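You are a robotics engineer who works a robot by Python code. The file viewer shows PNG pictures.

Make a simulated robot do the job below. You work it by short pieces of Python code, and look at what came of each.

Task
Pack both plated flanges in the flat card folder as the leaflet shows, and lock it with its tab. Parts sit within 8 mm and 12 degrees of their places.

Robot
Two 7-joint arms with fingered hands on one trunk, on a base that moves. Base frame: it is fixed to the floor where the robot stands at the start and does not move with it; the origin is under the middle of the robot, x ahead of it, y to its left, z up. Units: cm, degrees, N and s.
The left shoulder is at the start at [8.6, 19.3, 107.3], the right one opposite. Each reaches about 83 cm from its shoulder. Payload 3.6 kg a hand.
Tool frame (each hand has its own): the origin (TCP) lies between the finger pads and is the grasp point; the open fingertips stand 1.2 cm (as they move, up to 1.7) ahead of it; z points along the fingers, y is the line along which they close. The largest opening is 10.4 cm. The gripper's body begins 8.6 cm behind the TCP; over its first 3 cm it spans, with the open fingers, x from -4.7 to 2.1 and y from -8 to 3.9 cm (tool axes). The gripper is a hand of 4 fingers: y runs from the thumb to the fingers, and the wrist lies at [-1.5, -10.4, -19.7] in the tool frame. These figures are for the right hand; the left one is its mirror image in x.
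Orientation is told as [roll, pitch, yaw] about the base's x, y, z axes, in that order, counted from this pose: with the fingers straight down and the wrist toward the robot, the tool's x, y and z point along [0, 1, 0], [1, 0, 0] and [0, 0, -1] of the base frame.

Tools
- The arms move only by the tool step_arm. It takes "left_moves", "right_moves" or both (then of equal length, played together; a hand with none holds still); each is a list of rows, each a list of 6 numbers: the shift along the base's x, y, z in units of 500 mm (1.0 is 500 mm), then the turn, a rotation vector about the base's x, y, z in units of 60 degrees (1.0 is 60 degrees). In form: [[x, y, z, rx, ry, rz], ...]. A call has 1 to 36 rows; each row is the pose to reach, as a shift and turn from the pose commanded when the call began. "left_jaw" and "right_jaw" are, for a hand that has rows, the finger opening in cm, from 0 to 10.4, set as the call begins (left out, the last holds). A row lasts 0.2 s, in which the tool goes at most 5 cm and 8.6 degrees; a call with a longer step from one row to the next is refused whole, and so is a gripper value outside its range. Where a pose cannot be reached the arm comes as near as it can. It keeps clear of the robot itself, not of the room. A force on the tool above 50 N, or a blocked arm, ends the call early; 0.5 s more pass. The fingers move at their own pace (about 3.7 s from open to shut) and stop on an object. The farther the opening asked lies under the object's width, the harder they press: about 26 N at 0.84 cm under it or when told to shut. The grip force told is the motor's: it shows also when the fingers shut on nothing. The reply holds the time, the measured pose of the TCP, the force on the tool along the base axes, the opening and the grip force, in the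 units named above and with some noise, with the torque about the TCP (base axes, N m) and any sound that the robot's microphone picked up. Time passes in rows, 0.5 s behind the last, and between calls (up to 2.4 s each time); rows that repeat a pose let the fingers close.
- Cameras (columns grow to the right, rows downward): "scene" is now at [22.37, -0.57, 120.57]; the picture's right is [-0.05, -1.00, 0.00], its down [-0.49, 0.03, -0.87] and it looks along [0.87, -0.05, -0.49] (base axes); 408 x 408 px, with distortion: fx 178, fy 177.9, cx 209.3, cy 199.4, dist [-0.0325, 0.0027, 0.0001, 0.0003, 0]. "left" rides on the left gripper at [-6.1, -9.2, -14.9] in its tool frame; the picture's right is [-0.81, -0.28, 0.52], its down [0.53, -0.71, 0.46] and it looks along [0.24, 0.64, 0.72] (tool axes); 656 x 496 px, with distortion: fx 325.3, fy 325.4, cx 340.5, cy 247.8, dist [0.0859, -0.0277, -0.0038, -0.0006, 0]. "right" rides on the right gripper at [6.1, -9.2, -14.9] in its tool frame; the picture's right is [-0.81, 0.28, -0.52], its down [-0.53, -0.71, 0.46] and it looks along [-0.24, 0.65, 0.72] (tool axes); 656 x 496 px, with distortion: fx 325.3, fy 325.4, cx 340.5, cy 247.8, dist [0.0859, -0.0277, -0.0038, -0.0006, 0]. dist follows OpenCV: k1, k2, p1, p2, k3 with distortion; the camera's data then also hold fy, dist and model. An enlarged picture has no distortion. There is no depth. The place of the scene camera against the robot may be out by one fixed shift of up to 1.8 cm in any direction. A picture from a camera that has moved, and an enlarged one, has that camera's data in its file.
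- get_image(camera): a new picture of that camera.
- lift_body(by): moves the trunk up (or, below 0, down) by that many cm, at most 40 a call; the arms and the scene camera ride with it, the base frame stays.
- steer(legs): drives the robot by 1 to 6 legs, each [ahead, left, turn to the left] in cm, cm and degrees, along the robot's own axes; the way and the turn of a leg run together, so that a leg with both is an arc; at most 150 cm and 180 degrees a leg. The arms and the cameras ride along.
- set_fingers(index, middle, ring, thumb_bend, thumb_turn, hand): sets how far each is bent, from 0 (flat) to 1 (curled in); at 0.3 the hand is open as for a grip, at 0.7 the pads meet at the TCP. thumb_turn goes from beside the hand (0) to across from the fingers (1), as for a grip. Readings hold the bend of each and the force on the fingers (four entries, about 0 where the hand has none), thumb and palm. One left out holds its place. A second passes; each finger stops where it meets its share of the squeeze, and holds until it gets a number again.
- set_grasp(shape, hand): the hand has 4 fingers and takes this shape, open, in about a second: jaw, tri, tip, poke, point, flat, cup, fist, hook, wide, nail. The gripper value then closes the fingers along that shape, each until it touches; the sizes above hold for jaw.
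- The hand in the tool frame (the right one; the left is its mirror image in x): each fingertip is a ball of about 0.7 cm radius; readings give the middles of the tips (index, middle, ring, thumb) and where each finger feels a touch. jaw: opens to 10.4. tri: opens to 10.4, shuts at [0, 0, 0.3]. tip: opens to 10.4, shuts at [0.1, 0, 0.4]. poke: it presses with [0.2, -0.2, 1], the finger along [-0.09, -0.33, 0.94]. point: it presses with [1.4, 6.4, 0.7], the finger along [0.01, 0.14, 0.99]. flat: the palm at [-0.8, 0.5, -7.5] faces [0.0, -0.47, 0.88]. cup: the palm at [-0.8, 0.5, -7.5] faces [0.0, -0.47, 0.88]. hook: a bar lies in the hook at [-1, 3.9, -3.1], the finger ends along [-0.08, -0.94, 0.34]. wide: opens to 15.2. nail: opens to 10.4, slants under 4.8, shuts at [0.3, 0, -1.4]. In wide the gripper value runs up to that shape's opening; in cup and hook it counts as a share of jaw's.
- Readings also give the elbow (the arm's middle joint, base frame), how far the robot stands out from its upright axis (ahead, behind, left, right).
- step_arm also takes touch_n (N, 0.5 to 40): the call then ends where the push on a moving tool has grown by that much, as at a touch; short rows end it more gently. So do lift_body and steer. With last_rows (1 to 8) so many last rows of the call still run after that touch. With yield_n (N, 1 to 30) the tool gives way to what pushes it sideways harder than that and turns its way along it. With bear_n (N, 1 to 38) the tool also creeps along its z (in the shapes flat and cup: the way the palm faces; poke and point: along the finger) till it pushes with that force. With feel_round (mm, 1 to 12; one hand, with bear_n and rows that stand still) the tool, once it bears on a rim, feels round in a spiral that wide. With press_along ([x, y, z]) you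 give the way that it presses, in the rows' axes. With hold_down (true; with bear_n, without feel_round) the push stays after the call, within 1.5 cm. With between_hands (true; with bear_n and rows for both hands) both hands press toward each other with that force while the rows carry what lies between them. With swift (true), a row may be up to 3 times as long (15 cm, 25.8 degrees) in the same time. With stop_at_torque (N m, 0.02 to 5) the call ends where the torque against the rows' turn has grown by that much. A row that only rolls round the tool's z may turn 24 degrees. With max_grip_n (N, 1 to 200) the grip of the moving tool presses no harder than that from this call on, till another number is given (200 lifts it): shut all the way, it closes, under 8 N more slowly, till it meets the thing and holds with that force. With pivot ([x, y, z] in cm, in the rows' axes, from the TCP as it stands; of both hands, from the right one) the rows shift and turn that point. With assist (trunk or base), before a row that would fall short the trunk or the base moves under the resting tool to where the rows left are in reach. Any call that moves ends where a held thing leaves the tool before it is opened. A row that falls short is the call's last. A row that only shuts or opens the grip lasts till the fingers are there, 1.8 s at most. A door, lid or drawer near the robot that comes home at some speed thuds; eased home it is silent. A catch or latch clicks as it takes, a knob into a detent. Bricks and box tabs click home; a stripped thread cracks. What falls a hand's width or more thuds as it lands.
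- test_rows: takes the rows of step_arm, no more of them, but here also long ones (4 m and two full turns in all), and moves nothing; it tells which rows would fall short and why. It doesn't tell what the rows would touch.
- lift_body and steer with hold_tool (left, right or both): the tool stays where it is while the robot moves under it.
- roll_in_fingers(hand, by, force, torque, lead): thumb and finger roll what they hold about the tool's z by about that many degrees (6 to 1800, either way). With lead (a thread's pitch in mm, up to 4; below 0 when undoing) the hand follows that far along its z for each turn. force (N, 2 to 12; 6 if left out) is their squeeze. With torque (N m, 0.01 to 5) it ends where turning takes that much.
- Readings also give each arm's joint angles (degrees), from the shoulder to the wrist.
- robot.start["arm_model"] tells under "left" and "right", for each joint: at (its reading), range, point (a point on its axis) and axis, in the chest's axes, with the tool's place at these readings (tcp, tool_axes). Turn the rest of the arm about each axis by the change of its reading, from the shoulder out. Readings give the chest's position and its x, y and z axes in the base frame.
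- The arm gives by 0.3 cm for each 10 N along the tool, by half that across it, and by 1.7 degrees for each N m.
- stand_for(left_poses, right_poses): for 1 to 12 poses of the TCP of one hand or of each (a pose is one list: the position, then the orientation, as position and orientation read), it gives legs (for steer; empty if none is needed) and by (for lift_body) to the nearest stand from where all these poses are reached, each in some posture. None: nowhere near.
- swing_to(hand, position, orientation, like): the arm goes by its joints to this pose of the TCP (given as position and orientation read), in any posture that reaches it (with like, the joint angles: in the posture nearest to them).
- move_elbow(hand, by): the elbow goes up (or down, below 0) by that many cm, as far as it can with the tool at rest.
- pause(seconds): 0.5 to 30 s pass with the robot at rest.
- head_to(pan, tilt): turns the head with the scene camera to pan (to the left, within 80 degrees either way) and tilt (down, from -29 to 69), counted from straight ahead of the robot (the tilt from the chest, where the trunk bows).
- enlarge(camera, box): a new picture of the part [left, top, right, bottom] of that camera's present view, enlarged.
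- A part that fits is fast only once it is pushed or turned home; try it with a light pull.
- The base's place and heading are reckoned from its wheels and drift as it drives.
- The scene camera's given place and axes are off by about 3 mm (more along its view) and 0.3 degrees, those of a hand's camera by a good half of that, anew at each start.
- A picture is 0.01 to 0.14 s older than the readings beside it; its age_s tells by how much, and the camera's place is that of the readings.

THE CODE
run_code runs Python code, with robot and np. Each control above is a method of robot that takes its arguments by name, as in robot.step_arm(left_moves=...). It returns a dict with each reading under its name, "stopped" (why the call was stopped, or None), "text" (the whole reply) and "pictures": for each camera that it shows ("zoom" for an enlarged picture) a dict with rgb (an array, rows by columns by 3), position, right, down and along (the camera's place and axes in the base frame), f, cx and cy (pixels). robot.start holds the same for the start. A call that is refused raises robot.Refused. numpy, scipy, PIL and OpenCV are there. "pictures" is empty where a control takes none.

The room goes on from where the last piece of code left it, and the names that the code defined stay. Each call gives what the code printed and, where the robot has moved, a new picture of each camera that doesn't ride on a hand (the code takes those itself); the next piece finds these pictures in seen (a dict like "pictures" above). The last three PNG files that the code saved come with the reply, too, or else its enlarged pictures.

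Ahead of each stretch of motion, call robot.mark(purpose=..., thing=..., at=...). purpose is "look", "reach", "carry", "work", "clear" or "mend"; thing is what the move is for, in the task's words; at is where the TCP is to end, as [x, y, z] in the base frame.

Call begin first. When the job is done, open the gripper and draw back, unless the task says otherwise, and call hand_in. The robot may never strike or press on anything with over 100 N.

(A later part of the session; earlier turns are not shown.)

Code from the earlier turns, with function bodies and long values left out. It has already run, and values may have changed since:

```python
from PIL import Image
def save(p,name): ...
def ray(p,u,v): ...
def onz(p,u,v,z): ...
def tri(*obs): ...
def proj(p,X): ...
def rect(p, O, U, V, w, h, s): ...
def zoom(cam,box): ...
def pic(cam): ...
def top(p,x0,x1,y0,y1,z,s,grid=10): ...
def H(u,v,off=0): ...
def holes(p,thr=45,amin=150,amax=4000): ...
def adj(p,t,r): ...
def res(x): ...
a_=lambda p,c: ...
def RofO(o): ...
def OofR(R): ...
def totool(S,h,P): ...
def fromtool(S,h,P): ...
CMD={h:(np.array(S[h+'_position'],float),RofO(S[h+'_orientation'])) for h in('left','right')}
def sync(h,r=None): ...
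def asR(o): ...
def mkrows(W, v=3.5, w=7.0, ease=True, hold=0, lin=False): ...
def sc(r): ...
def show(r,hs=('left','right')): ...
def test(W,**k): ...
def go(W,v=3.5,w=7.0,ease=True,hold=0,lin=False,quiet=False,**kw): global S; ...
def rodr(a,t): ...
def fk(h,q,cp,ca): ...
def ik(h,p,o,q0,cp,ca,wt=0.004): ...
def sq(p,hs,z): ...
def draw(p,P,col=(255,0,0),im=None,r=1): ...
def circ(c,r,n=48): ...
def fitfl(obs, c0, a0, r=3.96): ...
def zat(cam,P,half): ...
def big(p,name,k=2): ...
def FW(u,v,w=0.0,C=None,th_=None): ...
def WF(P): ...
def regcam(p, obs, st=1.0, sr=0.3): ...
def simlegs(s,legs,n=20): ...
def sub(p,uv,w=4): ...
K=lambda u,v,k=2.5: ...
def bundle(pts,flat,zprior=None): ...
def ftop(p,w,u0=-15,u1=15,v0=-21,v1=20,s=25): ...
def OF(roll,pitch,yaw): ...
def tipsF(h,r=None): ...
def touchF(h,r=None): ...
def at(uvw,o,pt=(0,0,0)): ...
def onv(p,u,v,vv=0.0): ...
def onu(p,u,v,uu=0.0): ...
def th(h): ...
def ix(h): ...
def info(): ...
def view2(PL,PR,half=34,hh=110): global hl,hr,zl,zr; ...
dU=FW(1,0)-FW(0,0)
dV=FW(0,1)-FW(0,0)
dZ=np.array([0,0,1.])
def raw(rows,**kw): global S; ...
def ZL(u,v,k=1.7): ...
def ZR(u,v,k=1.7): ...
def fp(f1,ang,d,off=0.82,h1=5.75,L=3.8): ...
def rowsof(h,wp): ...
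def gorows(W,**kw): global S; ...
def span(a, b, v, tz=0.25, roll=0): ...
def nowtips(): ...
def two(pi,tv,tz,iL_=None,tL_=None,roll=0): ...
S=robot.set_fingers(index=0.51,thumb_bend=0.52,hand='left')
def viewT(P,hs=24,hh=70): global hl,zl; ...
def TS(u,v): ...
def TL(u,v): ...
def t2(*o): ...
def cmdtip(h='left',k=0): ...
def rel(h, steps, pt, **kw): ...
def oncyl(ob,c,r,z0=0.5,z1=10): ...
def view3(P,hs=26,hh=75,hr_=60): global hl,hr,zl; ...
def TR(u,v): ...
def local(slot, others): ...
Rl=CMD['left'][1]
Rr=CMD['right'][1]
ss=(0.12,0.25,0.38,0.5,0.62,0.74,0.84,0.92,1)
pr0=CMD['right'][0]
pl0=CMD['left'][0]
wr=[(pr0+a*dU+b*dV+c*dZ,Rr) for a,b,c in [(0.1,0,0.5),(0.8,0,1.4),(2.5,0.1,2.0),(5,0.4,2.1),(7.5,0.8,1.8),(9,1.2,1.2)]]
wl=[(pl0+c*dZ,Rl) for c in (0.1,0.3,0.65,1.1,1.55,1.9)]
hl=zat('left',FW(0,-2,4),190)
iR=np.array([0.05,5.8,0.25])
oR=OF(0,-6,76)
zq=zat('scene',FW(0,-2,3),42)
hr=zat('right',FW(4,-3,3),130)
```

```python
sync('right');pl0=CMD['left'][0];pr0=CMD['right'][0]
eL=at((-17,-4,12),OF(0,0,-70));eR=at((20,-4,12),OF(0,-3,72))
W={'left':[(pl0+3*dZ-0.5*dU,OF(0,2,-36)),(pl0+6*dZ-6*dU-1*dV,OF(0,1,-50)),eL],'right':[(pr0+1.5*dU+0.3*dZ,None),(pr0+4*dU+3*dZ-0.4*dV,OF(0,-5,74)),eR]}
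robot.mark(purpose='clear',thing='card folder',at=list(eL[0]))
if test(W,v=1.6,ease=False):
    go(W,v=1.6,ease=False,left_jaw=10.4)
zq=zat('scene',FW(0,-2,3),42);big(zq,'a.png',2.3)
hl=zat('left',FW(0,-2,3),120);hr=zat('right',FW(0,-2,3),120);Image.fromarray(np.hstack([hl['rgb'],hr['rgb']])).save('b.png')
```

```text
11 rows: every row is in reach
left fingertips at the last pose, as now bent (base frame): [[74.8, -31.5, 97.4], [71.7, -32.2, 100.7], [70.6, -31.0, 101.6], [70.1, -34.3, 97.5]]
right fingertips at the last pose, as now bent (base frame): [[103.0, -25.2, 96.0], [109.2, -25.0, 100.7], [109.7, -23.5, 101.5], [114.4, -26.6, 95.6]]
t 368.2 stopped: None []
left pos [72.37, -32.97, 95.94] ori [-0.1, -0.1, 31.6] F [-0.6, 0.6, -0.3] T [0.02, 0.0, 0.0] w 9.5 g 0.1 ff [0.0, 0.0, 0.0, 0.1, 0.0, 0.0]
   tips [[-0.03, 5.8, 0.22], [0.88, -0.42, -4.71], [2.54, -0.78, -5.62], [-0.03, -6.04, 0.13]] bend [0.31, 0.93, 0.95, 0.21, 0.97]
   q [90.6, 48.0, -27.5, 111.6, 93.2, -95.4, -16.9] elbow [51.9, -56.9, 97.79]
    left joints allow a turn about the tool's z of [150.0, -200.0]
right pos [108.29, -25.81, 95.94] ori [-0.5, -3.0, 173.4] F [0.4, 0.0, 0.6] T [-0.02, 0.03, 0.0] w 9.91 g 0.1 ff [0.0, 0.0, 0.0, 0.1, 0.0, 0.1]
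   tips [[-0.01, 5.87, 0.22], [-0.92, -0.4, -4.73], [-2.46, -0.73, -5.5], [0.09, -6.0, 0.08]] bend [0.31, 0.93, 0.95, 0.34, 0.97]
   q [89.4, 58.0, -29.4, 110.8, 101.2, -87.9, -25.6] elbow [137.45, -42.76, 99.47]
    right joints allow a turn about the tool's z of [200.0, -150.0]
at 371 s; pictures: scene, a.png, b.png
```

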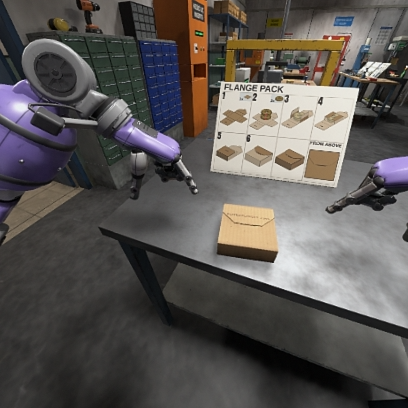

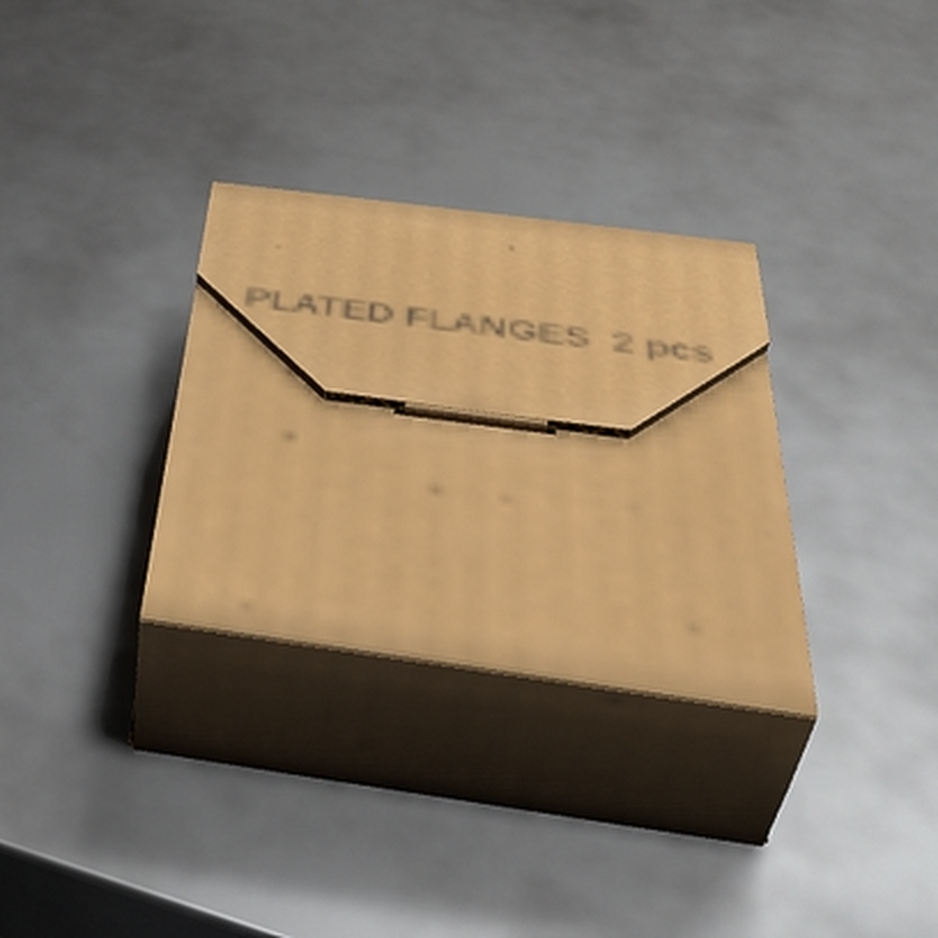

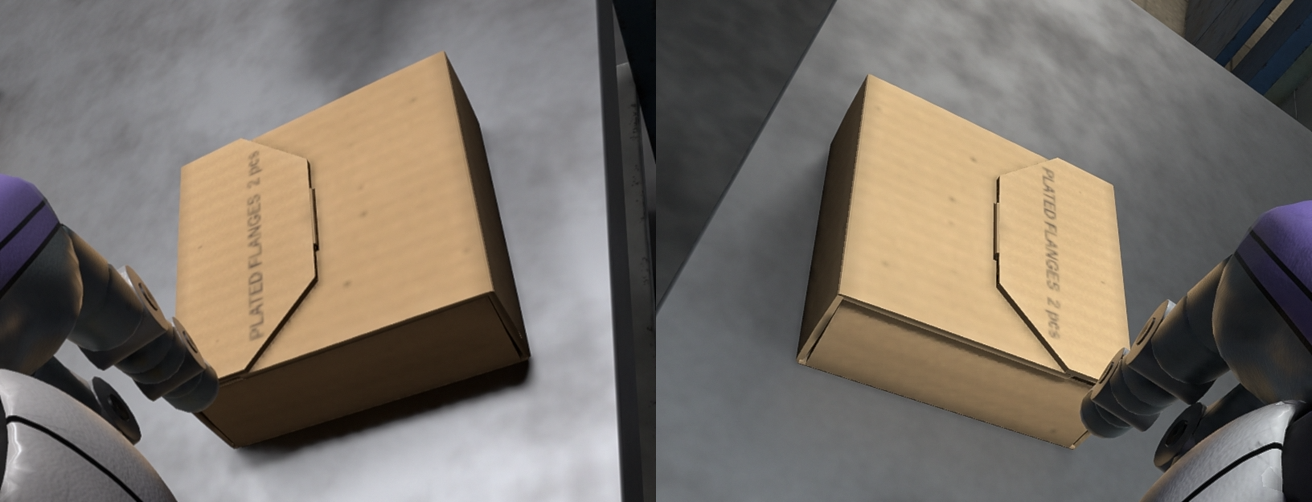

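```python
Q=lambda u,v:(a_(zq,'s'),)+K(u,v,2.3)
for n,ob in {'topNL':[Q(142,619),(hl,492,292),(hr,868-656,74)],'topNR':[Q(816,715),(hl,444,52),(hr,840-656,293)],'botNL':[Q(133,747),(hl,527,356),(hr,831-656,145)],'botNR':[Q(765,844),(hl,481,127),(hr,798-656,359)],'farL':[Q(213,182),(hr,1114-656,186)],'farR':[Q(756,245),(hl,181,167)],'endL':[Q(328,392),(hl,315,279),(hr,1000-656,177)],'endR':[Q(630,430),(hl,307,160),(hr,1001-656,285)]}.items():print(n,*t2(*ob))
```

```text
topNL [-5.52 -8.01  4.2 ] [0.12, 0.1, 0.07]
topNR [ 6.29 -7.55  4.26] [0.15, 0.12, 0.1]
botNL [-5.51 -8.03  0.18] [0.17, 0.16, 0.08]
botNR [ 6.28 -7.61  0.17] [0.07, 0.08, 0.06]
farL [-6.18  3.97  4.3 ] [0.01, 0.01]
farR [5.64 3.96 4.9 ] [0.12, 0.12]
endL [-2.8  -2.04  4.51] [0.13, 0.11, 0.08]
endR [ 3.17 -1.81  4.55] [0.2, 0.16, 0.12]
at 371 s; pictures: none, as the robot has not moved
```

Request:
hand_in()

```text
Handed in.
```

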